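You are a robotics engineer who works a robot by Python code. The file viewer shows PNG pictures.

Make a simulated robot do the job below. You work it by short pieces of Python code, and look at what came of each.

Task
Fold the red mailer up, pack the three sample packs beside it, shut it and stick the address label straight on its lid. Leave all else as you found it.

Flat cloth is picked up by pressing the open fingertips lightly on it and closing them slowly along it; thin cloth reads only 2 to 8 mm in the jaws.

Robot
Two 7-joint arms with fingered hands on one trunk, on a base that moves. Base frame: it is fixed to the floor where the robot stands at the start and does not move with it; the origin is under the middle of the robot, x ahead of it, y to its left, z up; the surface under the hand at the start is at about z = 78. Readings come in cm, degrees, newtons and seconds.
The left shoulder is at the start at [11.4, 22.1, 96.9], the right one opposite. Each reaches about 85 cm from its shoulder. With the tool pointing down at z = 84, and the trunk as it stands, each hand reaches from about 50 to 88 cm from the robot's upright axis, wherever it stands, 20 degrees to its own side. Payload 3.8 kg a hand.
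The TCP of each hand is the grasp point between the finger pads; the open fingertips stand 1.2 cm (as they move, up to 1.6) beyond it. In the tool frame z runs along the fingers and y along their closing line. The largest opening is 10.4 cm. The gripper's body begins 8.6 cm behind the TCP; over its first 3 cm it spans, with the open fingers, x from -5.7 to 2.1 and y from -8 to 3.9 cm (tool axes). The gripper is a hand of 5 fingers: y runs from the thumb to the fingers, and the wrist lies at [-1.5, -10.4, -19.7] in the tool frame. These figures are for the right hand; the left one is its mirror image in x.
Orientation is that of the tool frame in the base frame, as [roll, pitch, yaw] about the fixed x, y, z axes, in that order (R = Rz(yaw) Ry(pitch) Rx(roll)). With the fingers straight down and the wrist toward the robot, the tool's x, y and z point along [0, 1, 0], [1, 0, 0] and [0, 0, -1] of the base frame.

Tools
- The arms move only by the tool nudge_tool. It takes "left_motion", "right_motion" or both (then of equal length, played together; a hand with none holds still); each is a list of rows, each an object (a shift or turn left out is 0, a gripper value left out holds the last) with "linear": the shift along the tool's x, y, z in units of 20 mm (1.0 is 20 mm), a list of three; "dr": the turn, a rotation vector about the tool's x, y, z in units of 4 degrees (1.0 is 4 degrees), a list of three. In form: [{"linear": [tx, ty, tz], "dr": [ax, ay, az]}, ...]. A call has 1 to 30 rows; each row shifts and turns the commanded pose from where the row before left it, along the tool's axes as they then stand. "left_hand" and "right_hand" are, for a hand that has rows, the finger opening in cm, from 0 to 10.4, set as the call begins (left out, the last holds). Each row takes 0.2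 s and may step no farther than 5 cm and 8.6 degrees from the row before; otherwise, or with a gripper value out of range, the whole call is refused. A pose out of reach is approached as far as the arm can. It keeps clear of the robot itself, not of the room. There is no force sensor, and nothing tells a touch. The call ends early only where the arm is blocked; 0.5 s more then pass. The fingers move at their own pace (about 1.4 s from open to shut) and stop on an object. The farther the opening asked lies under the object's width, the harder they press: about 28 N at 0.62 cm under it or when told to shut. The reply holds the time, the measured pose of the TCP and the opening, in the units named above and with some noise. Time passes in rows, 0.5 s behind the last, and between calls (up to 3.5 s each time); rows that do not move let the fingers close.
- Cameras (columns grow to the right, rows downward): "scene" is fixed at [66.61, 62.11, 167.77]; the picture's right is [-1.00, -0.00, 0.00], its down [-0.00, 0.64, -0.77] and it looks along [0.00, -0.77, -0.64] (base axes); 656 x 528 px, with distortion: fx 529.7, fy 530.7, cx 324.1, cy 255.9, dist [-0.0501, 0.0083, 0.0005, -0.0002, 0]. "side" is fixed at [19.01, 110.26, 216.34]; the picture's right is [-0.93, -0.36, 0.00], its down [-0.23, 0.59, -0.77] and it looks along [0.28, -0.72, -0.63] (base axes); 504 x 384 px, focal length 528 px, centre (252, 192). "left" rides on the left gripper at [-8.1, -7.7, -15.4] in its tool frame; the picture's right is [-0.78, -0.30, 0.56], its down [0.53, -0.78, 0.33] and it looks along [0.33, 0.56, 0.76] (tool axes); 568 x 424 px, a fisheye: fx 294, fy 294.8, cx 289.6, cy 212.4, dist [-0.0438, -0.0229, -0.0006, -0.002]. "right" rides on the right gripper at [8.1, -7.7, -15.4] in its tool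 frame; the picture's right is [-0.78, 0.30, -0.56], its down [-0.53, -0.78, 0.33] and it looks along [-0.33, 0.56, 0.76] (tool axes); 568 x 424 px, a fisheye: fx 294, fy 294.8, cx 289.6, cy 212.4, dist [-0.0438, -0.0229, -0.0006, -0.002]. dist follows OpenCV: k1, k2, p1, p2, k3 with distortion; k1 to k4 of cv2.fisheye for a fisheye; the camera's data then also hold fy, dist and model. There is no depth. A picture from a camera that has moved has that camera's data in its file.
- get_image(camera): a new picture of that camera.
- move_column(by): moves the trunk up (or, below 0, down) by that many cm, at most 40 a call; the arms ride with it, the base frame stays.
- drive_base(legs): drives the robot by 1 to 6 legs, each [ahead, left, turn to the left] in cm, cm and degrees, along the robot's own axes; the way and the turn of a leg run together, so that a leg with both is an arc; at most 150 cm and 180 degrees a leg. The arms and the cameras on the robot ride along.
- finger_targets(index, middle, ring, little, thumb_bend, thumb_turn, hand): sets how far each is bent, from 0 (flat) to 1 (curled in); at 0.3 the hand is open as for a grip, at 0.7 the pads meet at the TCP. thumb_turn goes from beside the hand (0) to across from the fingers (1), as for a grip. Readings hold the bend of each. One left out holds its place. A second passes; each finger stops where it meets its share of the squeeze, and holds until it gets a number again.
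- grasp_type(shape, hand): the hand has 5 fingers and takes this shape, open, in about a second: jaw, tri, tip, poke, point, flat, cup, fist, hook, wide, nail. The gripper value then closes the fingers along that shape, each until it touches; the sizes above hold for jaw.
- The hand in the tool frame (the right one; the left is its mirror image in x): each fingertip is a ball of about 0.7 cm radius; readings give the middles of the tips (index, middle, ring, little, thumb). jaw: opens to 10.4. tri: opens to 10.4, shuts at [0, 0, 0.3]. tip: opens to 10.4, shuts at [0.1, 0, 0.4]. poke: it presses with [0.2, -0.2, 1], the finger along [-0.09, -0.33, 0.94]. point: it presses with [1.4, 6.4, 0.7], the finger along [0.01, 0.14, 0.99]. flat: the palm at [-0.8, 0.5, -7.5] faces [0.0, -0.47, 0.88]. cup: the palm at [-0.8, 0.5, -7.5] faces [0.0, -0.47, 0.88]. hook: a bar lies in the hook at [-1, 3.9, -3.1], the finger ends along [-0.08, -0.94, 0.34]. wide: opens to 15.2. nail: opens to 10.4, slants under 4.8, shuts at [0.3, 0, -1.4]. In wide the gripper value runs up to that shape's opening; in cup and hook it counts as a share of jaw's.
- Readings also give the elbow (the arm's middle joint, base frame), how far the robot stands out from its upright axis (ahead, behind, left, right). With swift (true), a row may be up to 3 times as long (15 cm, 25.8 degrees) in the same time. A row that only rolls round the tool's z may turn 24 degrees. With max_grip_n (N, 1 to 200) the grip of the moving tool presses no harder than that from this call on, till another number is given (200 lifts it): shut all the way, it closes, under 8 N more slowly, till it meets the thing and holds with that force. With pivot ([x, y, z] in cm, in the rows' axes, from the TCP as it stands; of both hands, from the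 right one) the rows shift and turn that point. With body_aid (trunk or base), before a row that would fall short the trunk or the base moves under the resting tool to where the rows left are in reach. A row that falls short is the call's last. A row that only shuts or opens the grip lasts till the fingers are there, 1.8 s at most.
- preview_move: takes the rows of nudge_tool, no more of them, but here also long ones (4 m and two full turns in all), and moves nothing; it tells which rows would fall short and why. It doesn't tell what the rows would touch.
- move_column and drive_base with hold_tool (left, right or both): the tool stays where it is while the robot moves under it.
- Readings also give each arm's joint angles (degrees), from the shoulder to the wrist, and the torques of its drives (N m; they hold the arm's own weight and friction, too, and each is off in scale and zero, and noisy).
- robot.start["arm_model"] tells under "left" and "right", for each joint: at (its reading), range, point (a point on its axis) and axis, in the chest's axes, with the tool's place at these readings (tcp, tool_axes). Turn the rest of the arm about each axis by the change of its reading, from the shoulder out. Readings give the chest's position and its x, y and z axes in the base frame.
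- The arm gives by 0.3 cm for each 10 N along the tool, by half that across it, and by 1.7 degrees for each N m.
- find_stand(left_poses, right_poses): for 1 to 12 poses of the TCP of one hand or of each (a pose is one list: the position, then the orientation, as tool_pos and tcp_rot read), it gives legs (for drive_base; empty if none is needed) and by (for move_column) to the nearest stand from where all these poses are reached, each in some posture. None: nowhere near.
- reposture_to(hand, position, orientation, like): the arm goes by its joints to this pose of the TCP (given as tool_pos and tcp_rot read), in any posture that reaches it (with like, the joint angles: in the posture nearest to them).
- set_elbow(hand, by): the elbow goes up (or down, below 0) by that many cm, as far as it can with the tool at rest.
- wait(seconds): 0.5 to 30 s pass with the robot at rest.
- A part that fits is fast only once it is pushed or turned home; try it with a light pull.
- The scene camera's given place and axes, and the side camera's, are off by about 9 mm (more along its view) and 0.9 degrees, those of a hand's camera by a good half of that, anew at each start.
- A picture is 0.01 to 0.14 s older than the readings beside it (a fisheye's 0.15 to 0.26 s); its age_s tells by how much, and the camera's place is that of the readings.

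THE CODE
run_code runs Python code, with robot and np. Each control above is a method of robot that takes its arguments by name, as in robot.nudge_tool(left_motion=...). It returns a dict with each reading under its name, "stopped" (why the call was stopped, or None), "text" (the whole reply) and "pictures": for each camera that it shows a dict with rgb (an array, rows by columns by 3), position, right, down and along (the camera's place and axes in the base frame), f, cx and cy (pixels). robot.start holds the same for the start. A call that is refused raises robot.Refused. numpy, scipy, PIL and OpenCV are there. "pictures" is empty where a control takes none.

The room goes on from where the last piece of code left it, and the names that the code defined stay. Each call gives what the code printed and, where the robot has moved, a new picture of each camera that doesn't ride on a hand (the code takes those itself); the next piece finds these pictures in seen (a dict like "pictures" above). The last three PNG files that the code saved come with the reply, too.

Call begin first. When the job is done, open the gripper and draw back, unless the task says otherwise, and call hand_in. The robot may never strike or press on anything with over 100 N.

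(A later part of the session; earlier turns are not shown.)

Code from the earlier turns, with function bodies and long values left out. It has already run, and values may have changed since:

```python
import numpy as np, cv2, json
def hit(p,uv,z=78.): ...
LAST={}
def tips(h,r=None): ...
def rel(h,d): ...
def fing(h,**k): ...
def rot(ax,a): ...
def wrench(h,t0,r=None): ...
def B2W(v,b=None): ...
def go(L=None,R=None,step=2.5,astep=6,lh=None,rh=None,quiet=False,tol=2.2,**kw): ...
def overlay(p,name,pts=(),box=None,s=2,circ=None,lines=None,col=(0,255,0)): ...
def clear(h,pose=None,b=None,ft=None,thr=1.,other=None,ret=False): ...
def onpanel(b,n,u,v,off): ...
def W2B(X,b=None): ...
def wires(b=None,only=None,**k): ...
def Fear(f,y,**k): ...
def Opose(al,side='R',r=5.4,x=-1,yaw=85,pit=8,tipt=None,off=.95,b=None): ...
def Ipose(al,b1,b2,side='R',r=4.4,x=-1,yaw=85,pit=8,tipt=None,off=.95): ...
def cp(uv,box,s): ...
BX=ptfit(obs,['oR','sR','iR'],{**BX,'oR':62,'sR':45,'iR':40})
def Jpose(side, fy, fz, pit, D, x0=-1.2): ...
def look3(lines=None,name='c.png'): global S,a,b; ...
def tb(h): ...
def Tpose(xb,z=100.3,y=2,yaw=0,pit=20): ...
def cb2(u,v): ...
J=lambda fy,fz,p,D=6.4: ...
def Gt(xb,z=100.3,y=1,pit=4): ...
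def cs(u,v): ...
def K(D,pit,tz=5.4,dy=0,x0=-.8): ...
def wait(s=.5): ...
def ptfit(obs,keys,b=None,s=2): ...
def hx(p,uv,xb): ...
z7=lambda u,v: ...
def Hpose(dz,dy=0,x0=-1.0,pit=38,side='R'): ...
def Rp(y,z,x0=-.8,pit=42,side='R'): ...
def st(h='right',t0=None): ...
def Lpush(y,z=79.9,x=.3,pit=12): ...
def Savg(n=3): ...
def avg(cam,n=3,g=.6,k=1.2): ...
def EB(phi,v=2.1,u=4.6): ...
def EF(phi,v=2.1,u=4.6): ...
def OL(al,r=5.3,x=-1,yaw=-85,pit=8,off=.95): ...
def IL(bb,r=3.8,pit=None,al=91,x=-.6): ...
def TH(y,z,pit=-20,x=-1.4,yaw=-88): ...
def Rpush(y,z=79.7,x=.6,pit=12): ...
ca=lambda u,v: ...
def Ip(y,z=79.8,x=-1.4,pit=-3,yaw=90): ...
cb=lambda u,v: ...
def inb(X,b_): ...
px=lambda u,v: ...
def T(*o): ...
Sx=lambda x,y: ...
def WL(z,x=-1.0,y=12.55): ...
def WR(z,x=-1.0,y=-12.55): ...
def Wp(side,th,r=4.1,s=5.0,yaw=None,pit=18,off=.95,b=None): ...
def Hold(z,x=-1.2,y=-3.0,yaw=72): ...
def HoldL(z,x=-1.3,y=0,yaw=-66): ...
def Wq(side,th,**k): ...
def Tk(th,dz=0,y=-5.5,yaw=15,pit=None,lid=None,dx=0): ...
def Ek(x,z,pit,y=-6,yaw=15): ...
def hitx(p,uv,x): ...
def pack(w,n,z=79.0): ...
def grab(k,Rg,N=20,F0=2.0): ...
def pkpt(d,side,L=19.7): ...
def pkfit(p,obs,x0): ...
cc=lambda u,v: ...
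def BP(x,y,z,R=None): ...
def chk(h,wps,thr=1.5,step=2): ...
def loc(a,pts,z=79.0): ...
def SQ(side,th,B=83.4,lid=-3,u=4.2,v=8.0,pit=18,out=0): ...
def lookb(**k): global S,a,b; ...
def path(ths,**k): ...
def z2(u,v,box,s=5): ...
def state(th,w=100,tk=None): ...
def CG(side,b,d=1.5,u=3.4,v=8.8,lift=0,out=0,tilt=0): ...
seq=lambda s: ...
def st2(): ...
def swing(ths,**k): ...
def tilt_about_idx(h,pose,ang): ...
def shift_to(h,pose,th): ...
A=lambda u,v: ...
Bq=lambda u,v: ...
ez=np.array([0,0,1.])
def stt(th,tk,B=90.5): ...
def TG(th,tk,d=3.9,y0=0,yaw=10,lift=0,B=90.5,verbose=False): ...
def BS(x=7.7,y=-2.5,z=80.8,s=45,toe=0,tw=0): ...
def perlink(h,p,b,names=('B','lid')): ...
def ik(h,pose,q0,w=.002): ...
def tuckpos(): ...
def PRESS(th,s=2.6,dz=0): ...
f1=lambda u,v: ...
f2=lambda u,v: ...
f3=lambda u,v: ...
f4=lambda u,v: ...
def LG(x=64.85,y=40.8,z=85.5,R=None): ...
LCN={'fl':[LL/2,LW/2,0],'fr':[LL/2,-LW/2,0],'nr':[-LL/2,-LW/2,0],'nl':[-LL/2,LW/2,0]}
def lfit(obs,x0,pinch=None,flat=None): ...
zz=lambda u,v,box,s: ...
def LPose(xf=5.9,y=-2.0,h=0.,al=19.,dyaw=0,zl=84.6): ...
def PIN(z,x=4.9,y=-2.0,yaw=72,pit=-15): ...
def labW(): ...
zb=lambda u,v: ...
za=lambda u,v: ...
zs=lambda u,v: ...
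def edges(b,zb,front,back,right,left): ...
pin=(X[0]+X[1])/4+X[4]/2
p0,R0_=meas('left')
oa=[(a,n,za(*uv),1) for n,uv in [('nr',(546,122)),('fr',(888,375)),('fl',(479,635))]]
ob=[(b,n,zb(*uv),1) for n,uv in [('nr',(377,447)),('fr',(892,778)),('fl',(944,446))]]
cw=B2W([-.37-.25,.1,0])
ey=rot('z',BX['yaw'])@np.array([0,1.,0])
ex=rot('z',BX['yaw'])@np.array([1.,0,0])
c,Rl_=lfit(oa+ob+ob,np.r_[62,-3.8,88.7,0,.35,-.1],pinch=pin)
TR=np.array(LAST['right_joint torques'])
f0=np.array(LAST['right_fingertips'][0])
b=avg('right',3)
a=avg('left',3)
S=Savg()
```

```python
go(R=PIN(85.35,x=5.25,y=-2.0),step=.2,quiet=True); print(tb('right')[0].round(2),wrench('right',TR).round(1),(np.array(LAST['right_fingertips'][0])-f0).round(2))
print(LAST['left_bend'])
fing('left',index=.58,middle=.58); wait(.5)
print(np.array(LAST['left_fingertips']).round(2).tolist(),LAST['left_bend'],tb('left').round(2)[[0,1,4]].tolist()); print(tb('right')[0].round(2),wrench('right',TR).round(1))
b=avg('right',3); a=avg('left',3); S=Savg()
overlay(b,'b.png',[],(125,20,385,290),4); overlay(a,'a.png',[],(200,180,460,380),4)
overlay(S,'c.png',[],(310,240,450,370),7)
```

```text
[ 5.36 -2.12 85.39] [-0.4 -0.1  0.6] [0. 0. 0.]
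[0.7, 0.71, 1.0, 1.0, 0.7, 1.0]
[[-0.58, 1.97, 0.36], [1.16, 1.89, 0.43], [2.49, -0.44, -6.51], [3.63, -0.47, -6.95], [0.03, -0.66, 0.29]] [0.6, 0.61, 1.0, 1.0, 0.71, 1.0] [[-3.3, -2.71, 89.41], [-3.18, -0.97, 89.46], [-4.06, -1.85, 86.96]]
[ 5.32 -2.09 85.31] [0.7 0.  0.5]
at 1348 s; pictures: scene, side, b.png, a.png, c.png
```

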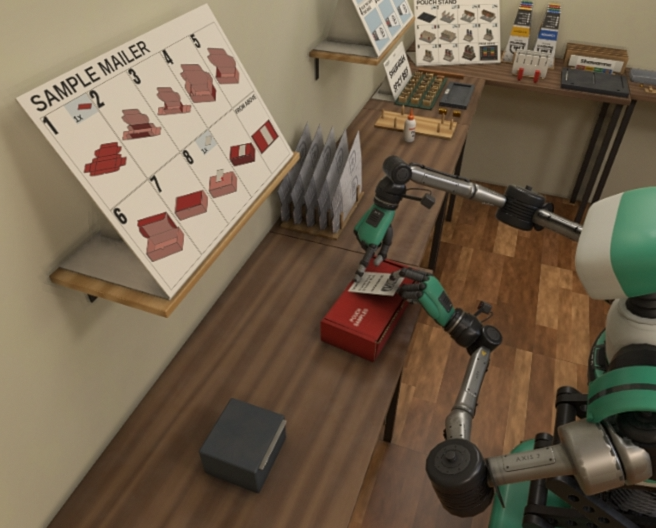

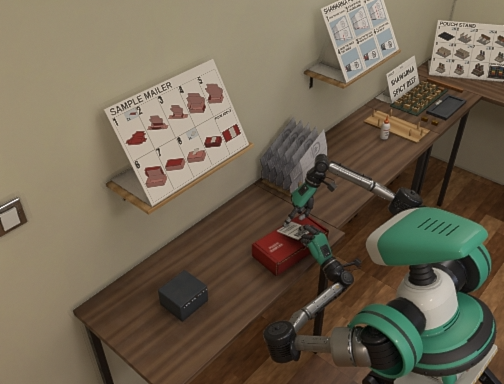

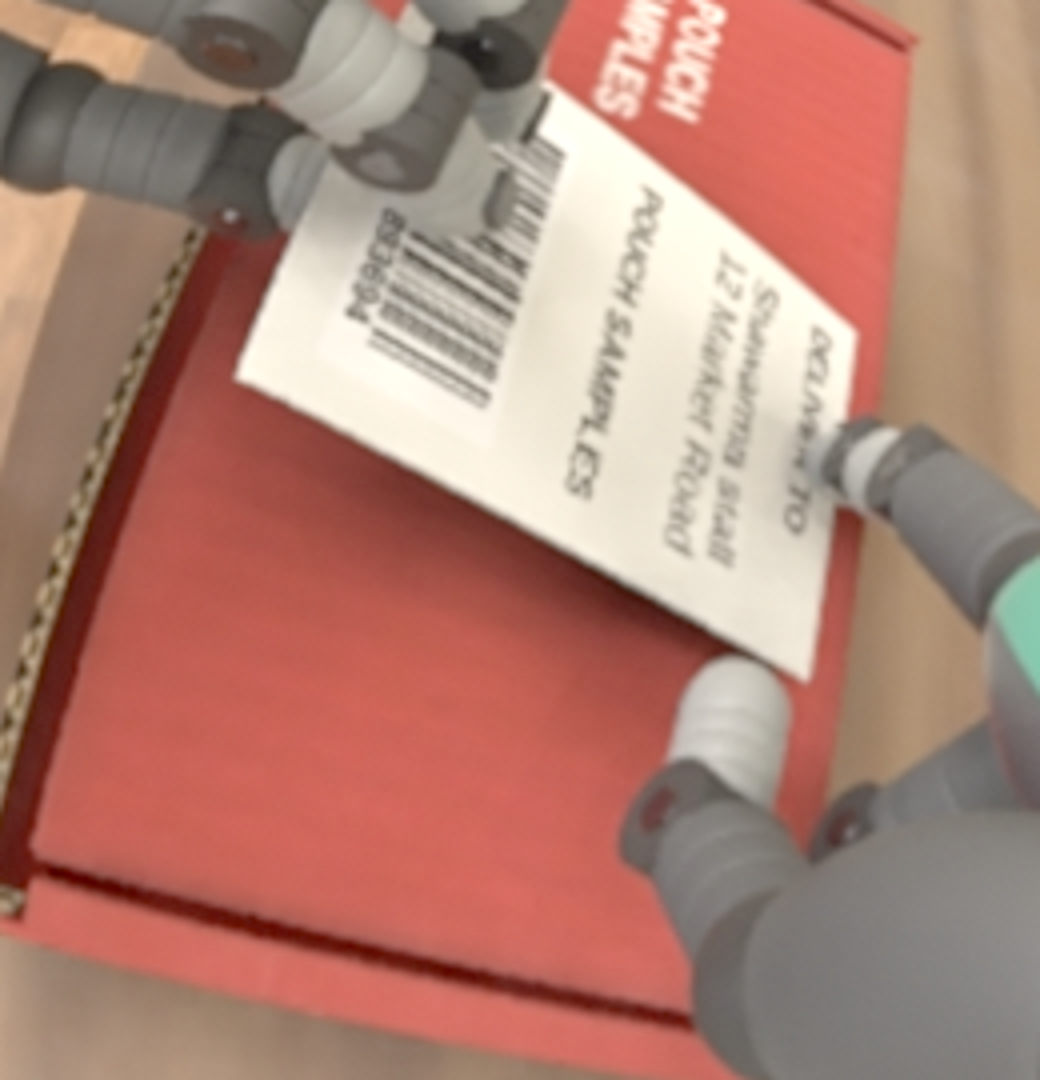

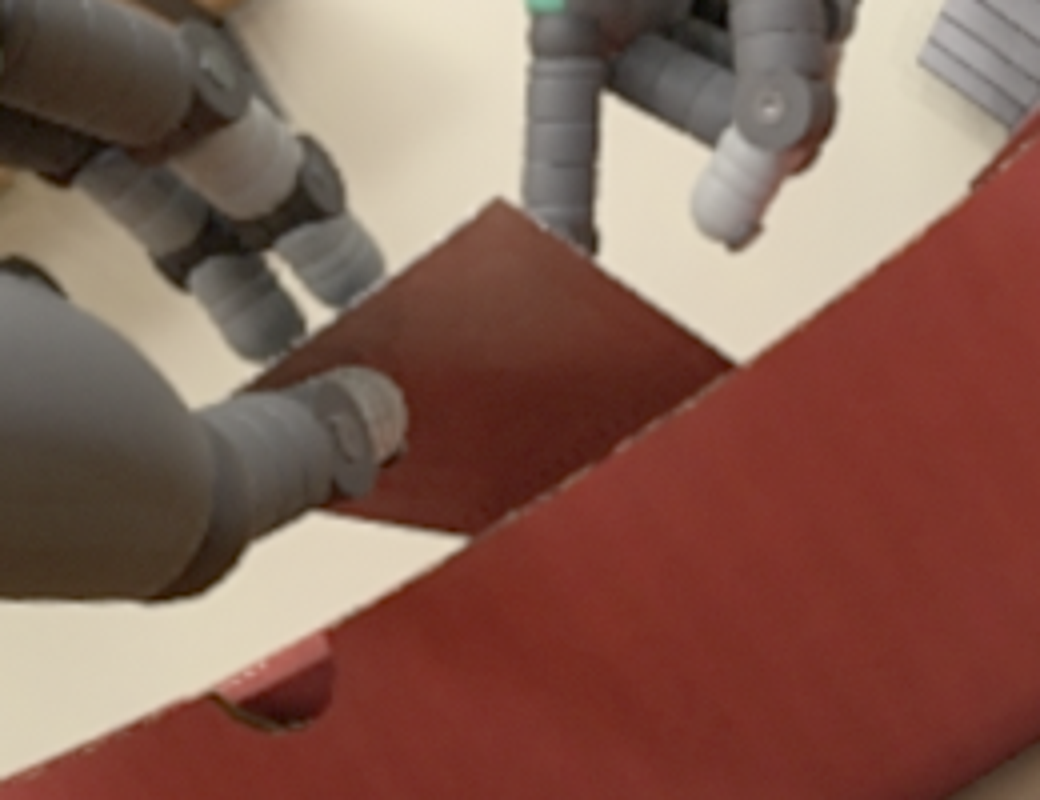

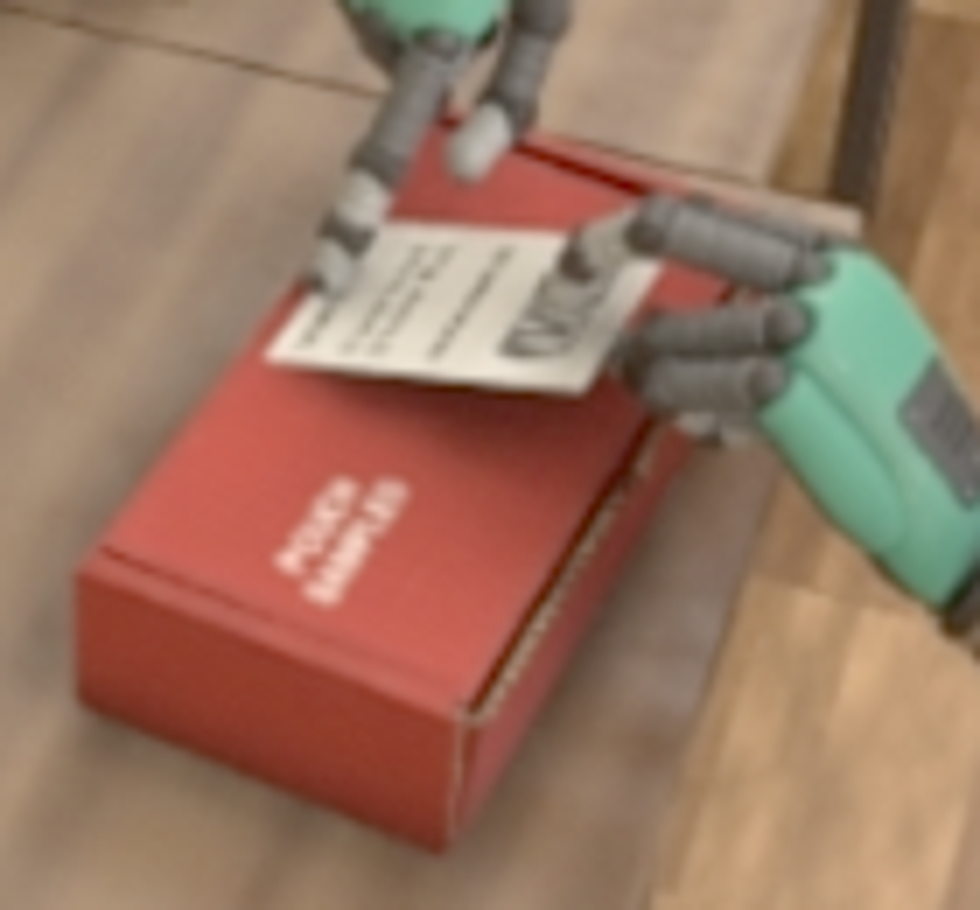

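```python
zb=lambda u,v:zz(u,v,(125,20),4)
Tb=tips('left')[4]
ob=[(b,n,zb(*uv),1) for n,uv in [('nr',(237,378)),('fr',(809,682)),('fl',(857,330))]]
c,Rl_=lfit(ob,np.r_[61.5,-3.8,86.3,0,.3,-.1],pinch=Tb+[.22,0,.7]); print('  box',[W2B(c+Rl_@np.array(LCN[n])).round(2).tolist() for n in LCN])
for n,z,pts in (('back',84.55,[(910,55),(897,230),(882,390),(858,560),(838,720)]),('front',84.3,[(35,850),(85,620),(160,420),(230,260)])):
    print(n,[W2B(hit(b,zb(*q),z))[:2].round(2).tolist() for q in pts])
print('far edge on lid',[W2B(hit(b,zb(*q),84.55))[:2].round(2).tolist() for q in [(809,682),(857,330)]])
go(R=PIN(85.2,x=5.2,y=-2.0),step=.2,quiet=True); print(tb('right')[0].round(2),wrench('right',TR).round(1),(np.array(LAST['right_fingertips'][0])-f0).round(2))
```

```text
[61.4  -3.79 86.37] rpy [ 0.2 17.  -7.5] [-0.2  0.2  0.  -0.9  0.1  0.8 -0.1]
  box [[5.83, 1.82, 84.73], [5.77, -5.73, 84.71], [-5.04, -5.65, 88.01], [-4.98, 1.9, 88.03]]
back [[6.68, 11.95], [6.68, 5.38], [6.69, 0.9], [6.59, -3.05], [6.61, -6.23]]
front [[-6.0, -11.66], [-6.17, -8.25], [-6.07, -4.88], [-6.01, -1.7]]
far edge on lid [[5.88, -5.73], [5.92, 2.05]]
[ 5.5  -1.93 85.48] [-0.2  0.2 -0.1] [-0.17  0.16 -0.17]
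at 1349 s; pictures: scene, side
```

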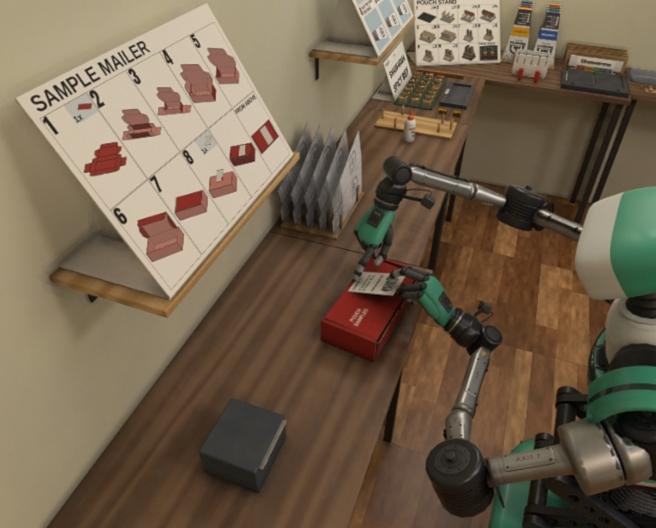

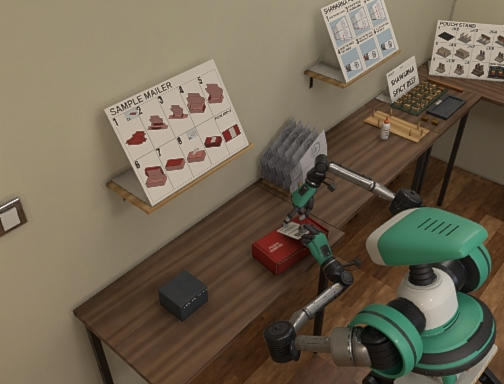

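```python
go(L=rel('left',-ex*3.6+ez*.1),step=.3,quiet=True); wait(.5)
print(tb('right')[0].round(2),wrench('right',TR).round(1),(np.array(LAST['right_fingertips'][0])-f0).round(2))
b=avg('right',3); a=avg('left',3); S=Savg()
overlay(b,'b.png',[],(125,20,385,290),4); overlay(a,'a.png',[],(200,180,460,380),4)
overlay(S,'c.png',[],(310,240,450,370),7)
```

```text
[ 5.36 -2.12 85.25] [0.1 0.  0.6] [-0.11 -0.01  0.12]
at 1352 s; pictures: scene, side, b.png, a.png, c.png
```

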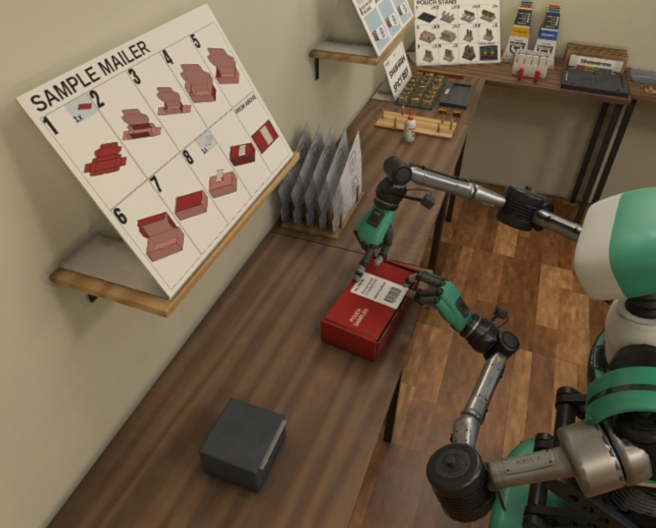

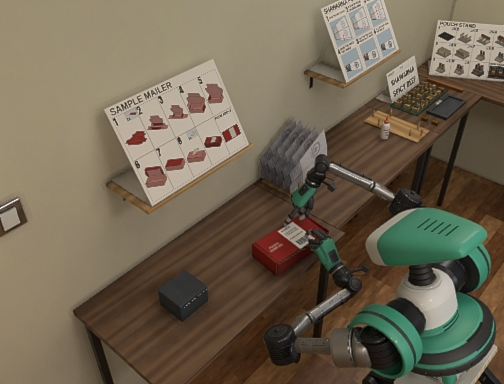

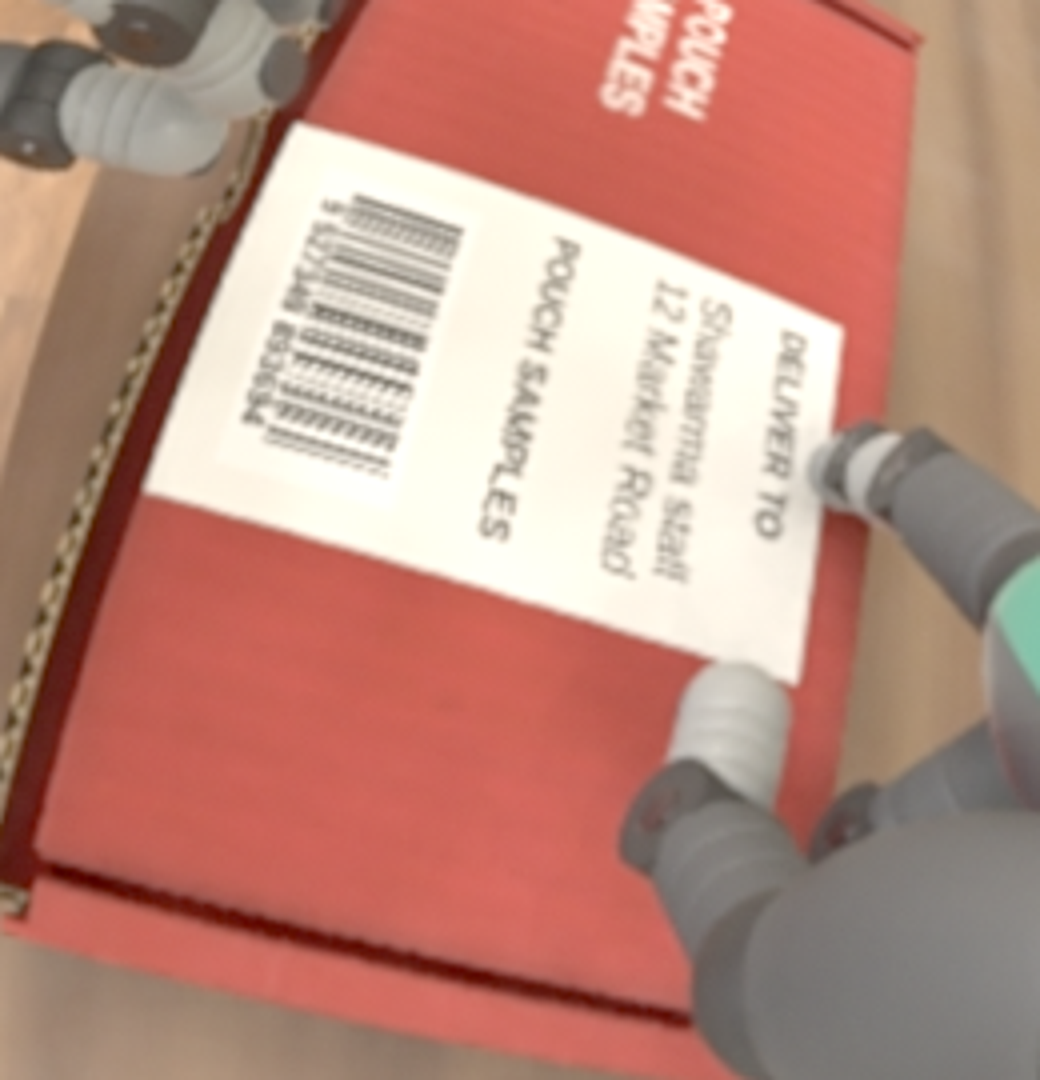

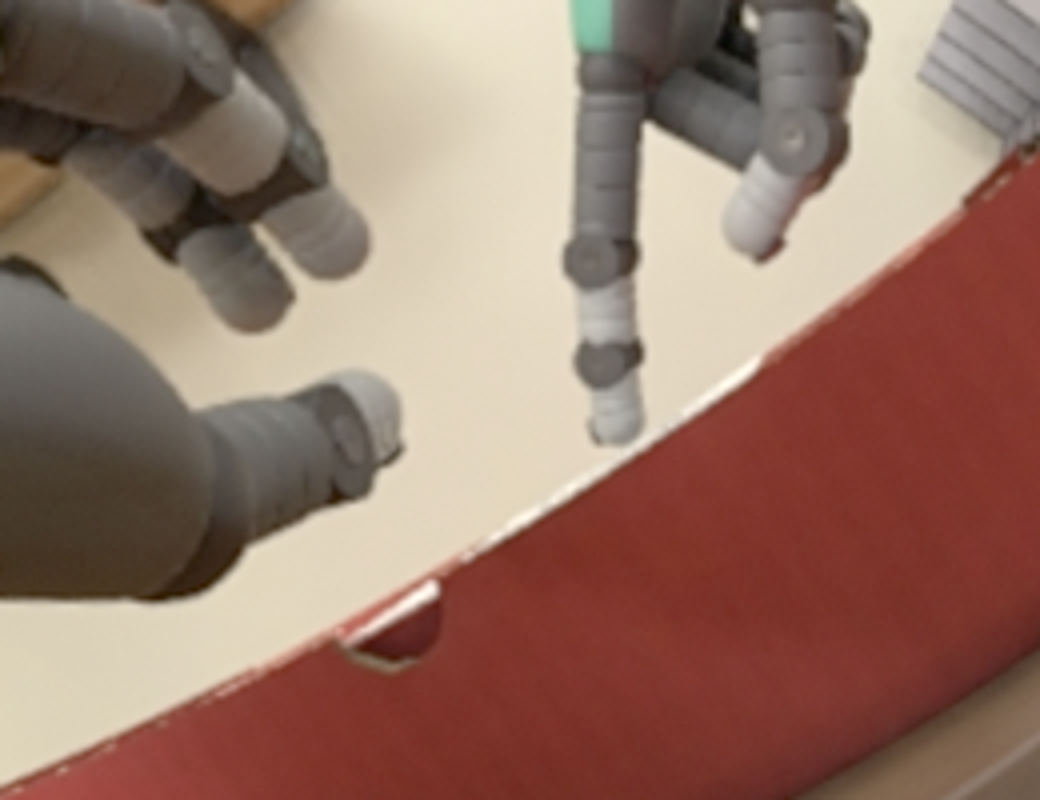

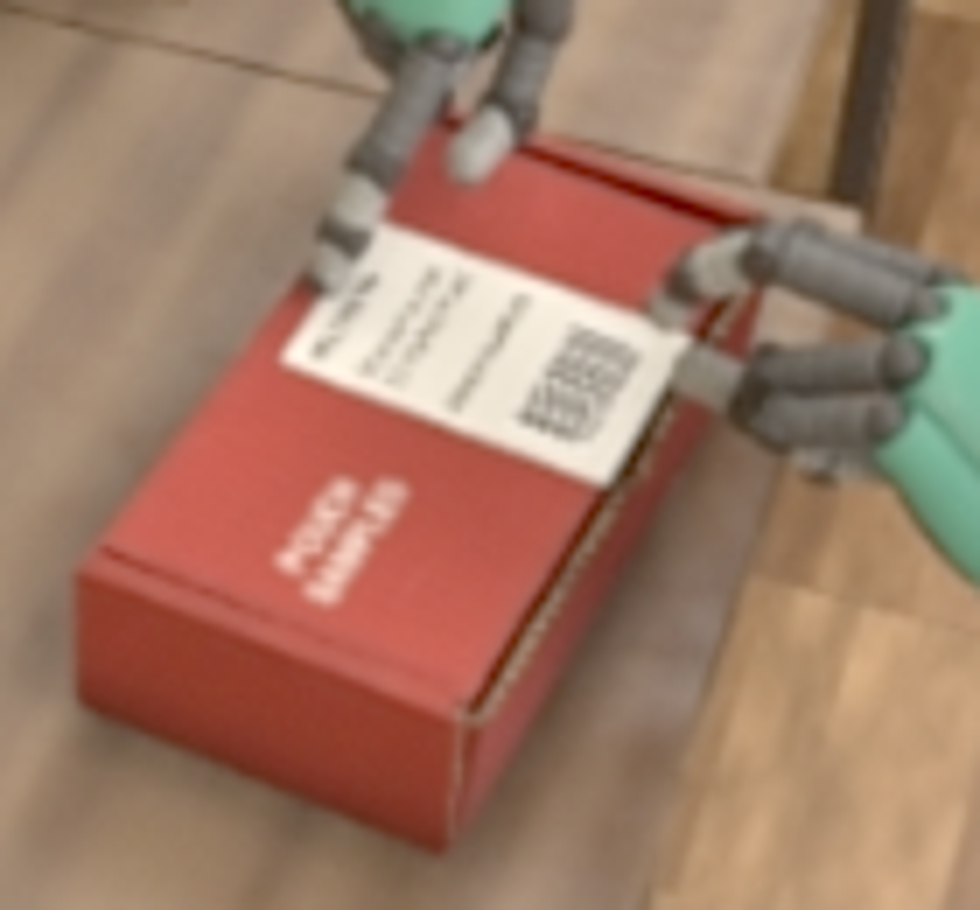

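```python
def labmeas(b,zb,pts):
    out=[W2B(hit(b,zb(*q),z))[:2].round(2) for q,z in zip(pts,(84.33,84.33,84.55,84.55))]
    print('nl,nr,fr,fl',[o.tolist() for o in out]); return out
labmeas(b,zb,[(293,122),(142,490),(797,685),(845,327)])
for n,z,pts in (('back',84.55,[(915,55),(900,230),(887,390),(860,560),(840,720)]),('front',84.3,[(35,850),(88,620),(135,500),(312,100)])):
    print(n,[W2B(hit(b,zb(*q),z))[:2].round(2).tolist() for q in pts])
go(L=rel('left',-ex*3+ez*2+ey*3),R=PIN(86.8,x=5.2,y=-2.0),step=.8,quiet=True)
go(R=PIN(86.2,x=-.5,y=-1.9),step=1,quiet=True); wait(.4)
b=avg('right',3); overlay(b,'b.png',[],(155,20,435,290),4); B_before=b; S0=Savg(); overlay(S0,'c.png',[],(310,240,450,370),7)
```

```text
nl,nr,fr,fl [[-6.15, 1.42], [-6.03, -6.12], [5.38, -5.87], [5.34, 1.82]]
back [[6.48, 11.73], [6.45, 5.22], [6.51, 0.83], [6.35, -3.08], [6.39, -6.22]]
front [[-6.07, -11.61], [-6.19, -8.24], [-6.08, -6.29], [-6.02, 2.09]]
at 1356 s; pictures: scene, side, b.png, c.png
```

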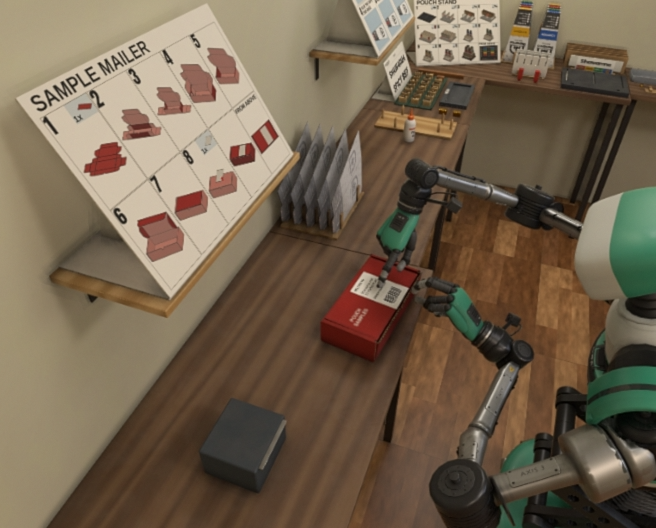

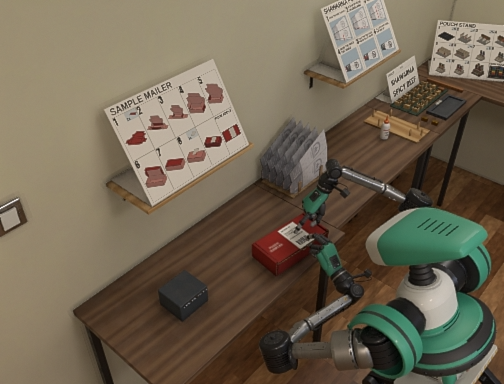

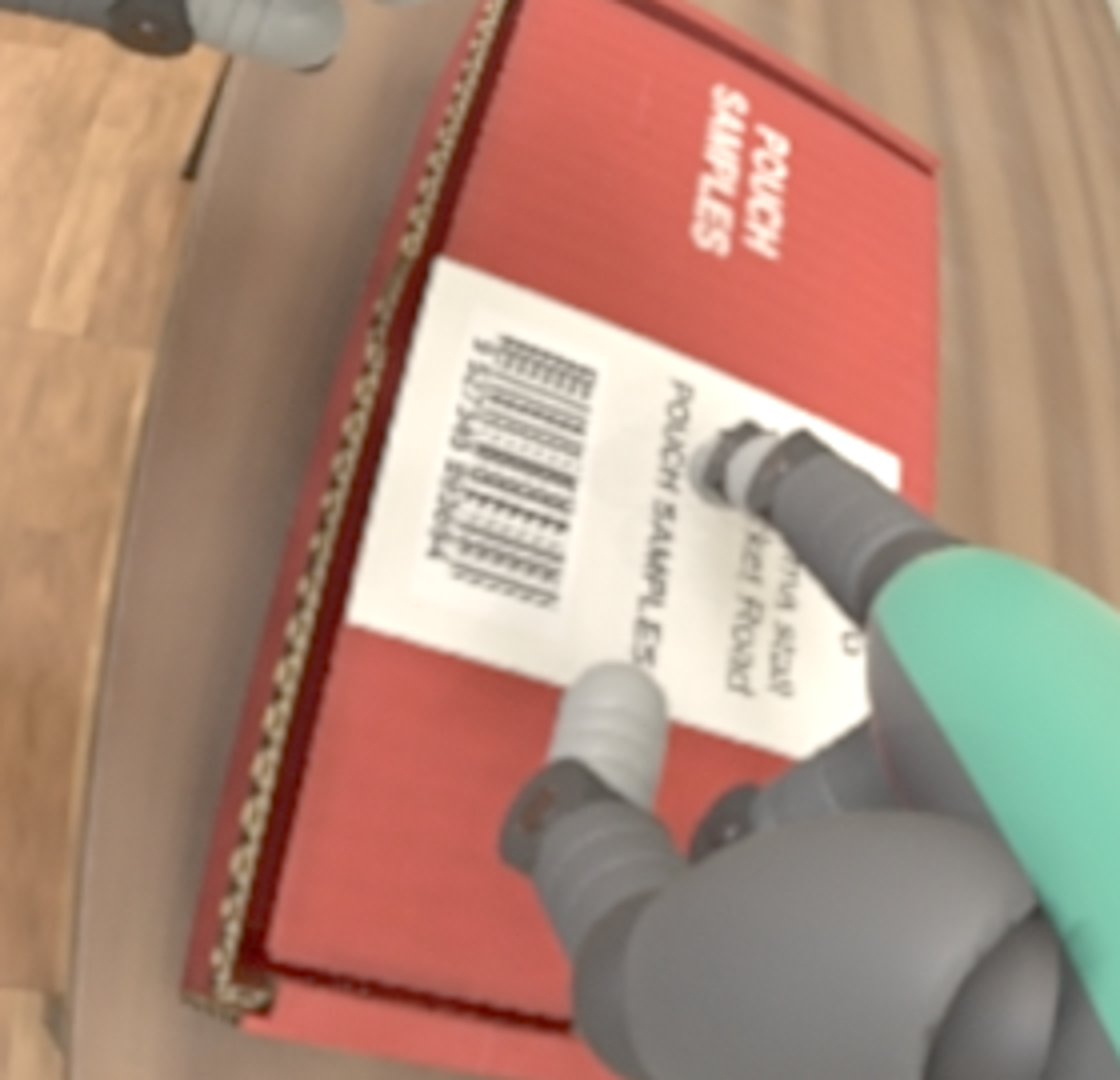

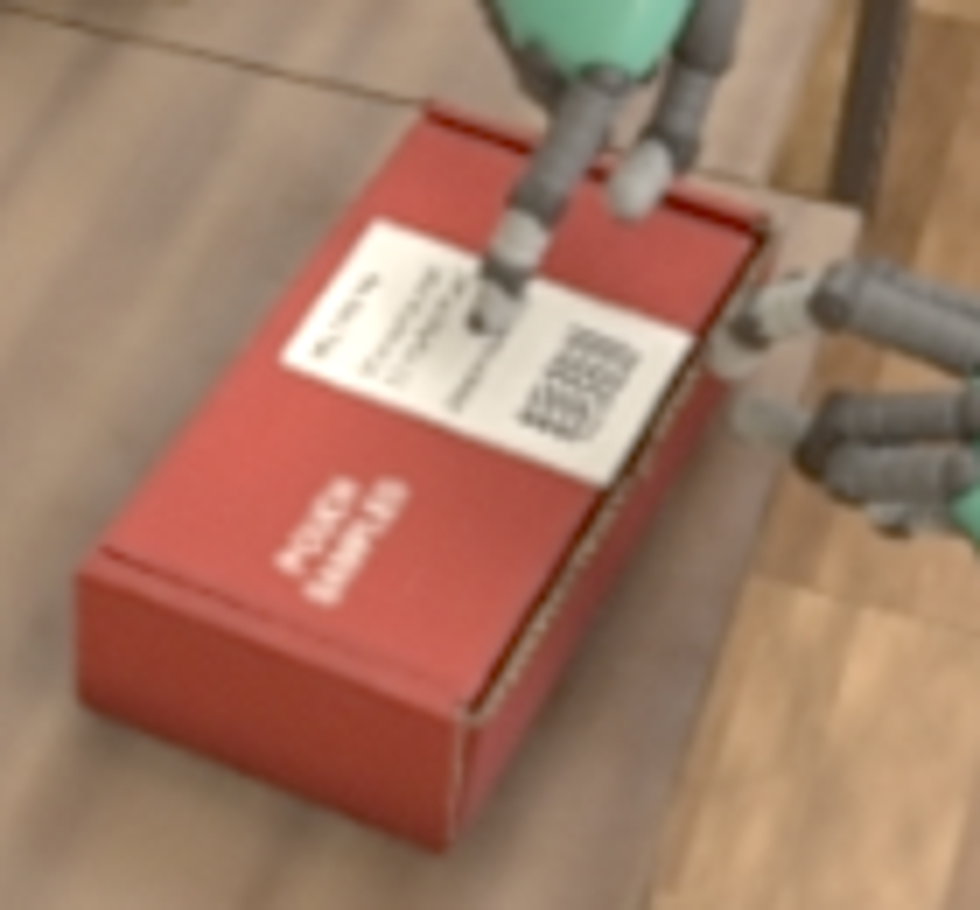

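```python
def labcent(S):
    im=np.asarray(S['rgb']).astype(float); sub=im[262:318,340:420]; w=np.clip((sub.min(2)-150)/50,0,1)
    return w
def labedge(S):
    # sub-pixel position of the label's far-left corner region (white mass), and the print's centroid as box reference
    im=np.asarray(S['rgb']).astype(float)
    w=np.clip((im[284:296,346:358,2]-120)/80,0,1).sum()
    t=np.clip((im[305:330,346:372,2]-120)/80,0,1); yy,xx=np.mgrid[305:330,346:372]
    return round(w,1),round((t*xx).sum()/t.sum(),2),round((t*yy).sum()/t.sum(),2)
print(labedge(S0))
def stroke(z,x=1.2,dx=.6):
    go(R=PIN(z+.7,x=x,y=-2.2),step=.5,quiet=True); t=np.array(LAST['right_joint torques'])
    go(R=PIN(z,x=x,y=-2.2),step=.15,quiet=True); p1=tb('right')[0]
    go(R=PIN(z,x=x+dx,y=-2.2),step=.15,quiet=True); p2=tb('right')[0]; F=wrench('right',t)
    go(R=PIN(z+.9,x=x+dx,y=-2.2),step=.3,quiet=True)
    S=Savg(); print(z,p1.round(2),p2.round(2),F.round(1),labedge(S)); return S
S=stroke(85.2)
b=avg('right',3); overlay(b,'b.png',[],(155,20,435,290),4); overlay(S,'c.png',[],(310,240,450,370),7)
```

```text
(np.float64(58.3), np.float64(357.97), np.float64(316.45))
85.2 [ 1.4  -2.24 85.2 ] [ 1.82 -2.27 85.18] [ 1.1 -0.7  0.3] (np.float64(65.5), np.float64(357.91), np.float64(316.55))
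at 1361 s; pictures: scene, side, b.png, c.png
```

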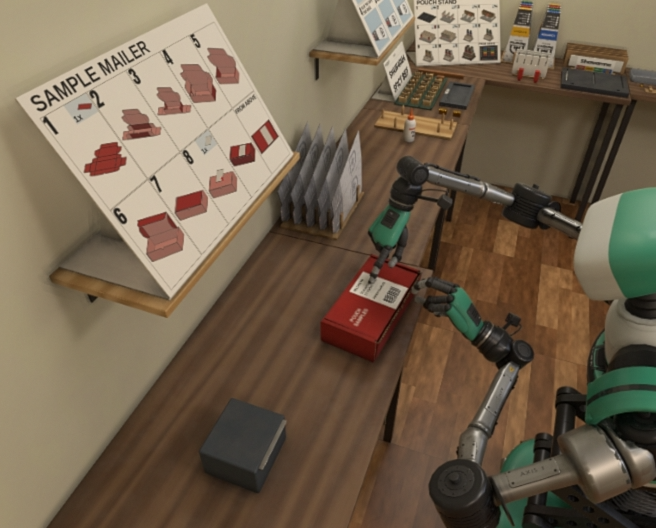

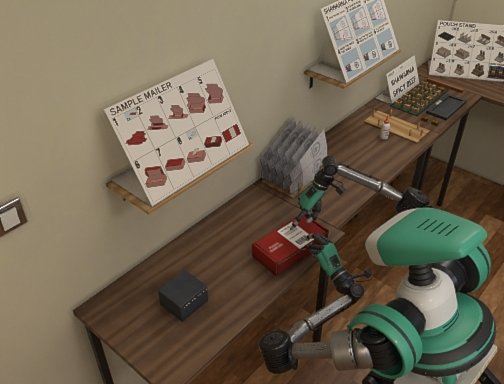

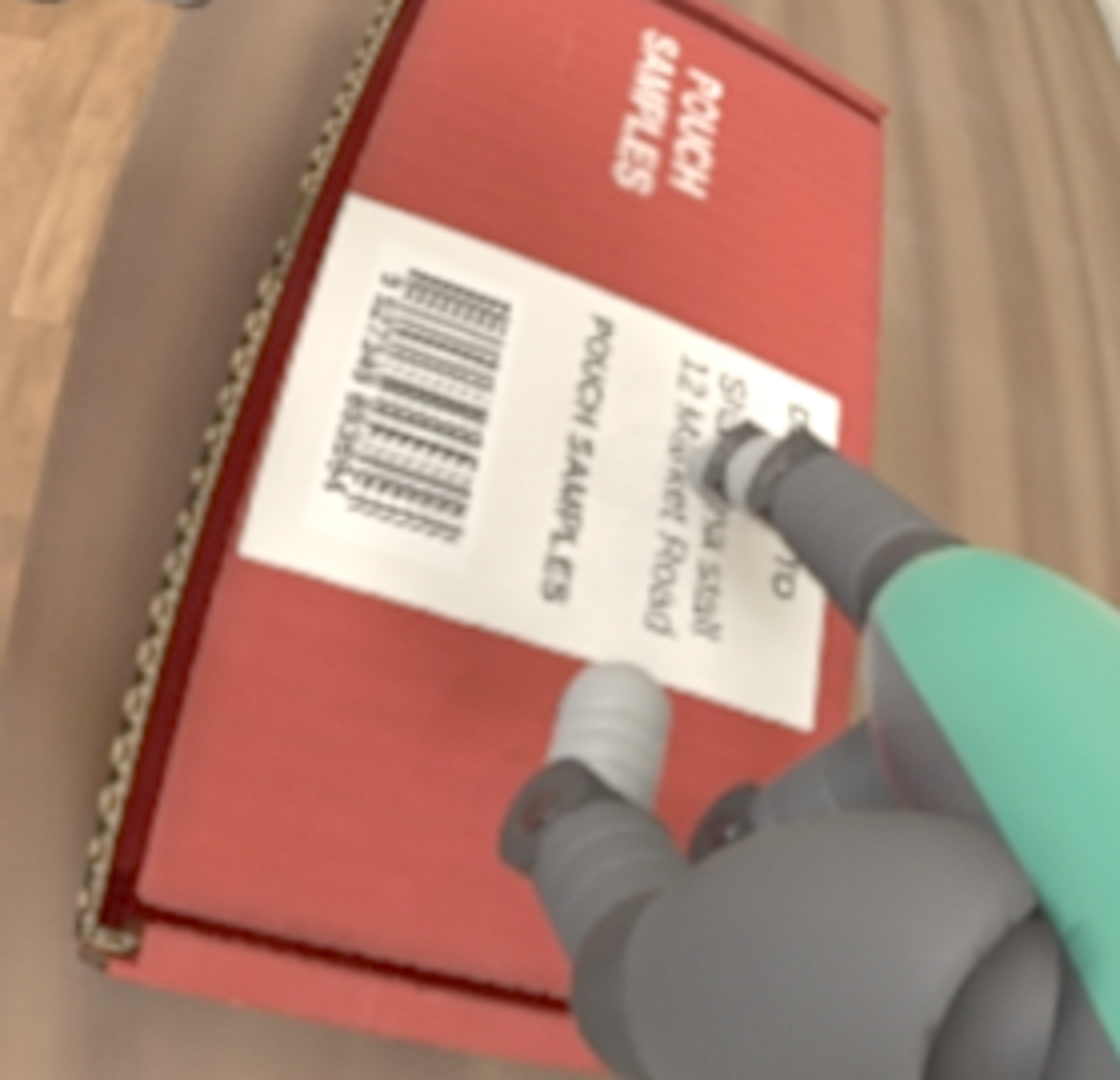

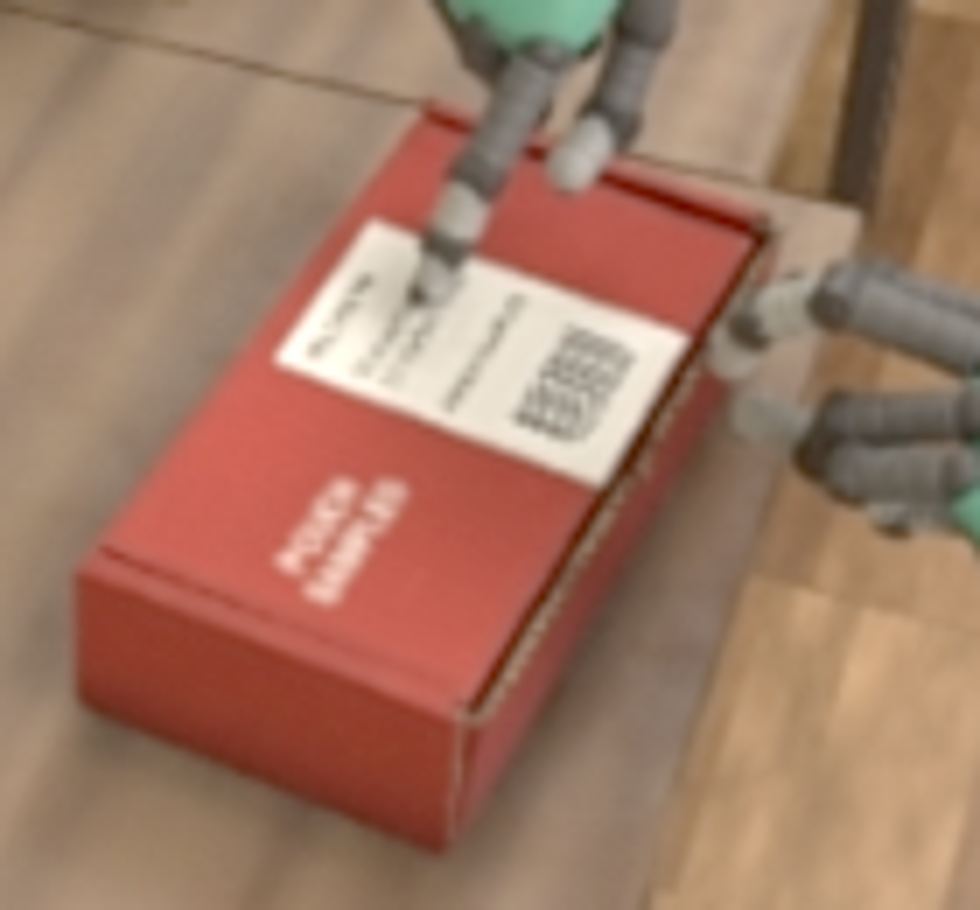

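```python
S=stroke(85.2,dx=.75)
b=avg('right',3); overlay(b,'b.png',[],(155,20,435,290),4); overlay(S,'c.png',[],(310,240,450,370),7)
```

```text
85.2 [ 1.17 -2.46 85.25] [ 1.97 -2.35 85.16] [-0.4 -0.9 -0.6] (np.float64(65.4), np.float64(357.89), np.float64(316.57))
at 1365 s; pictures: scene, side, b.png, c.png
```

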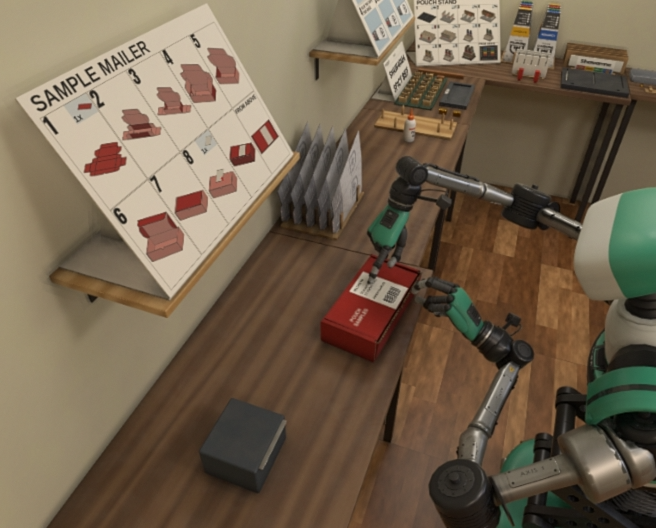

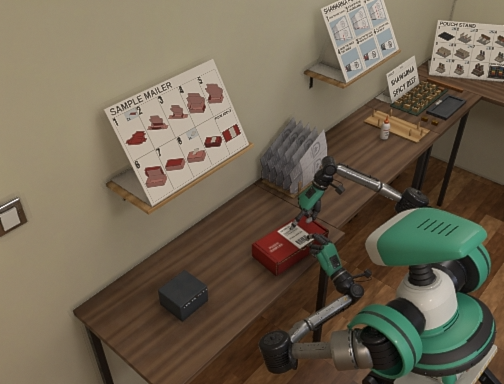

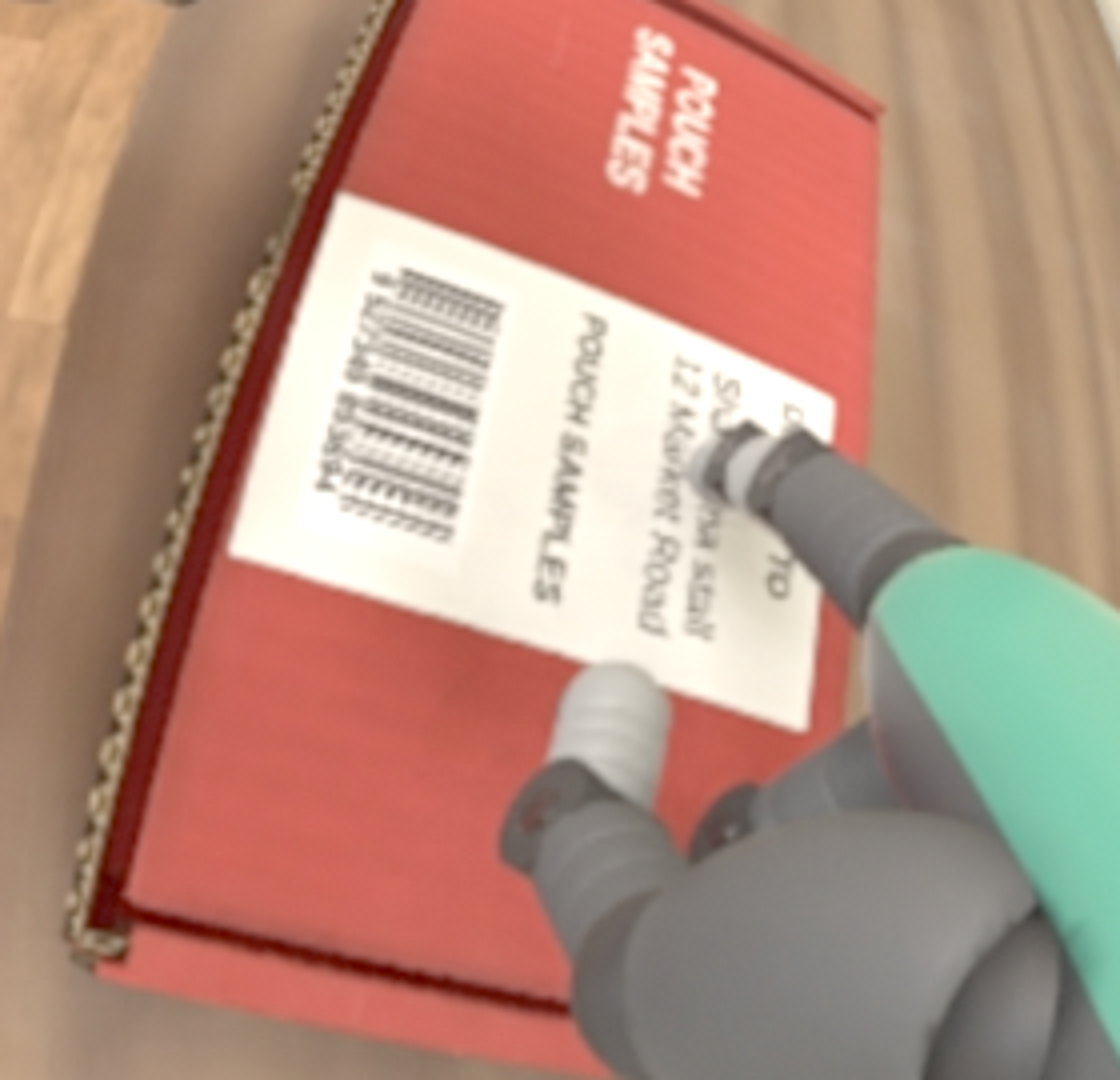

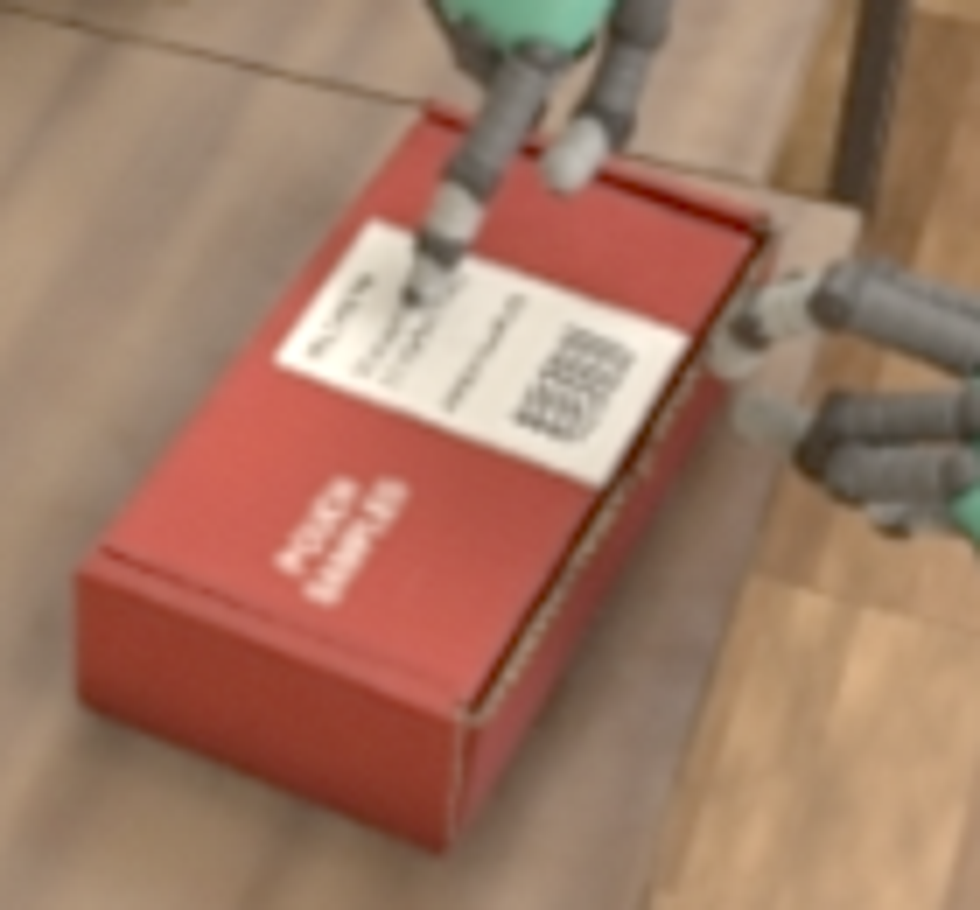

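```python
S=stroke(85.08,dx=.5)
b=avg('right',3); overlay(b,'b.png',[],(155,20,435,290),4); overlay(S,'c.png',[],(310,240,450,370),7)
```

```text
85.08 [ 1.18 -2.34 85.05] [ 1.75 -2.38 84.93] [-1.3 -0.7  0.8] (np.float64(65.8), np.float64(357.91), np.float64(316.55))
at 1369 s; pictures: scene, side, b.png, c.png
```

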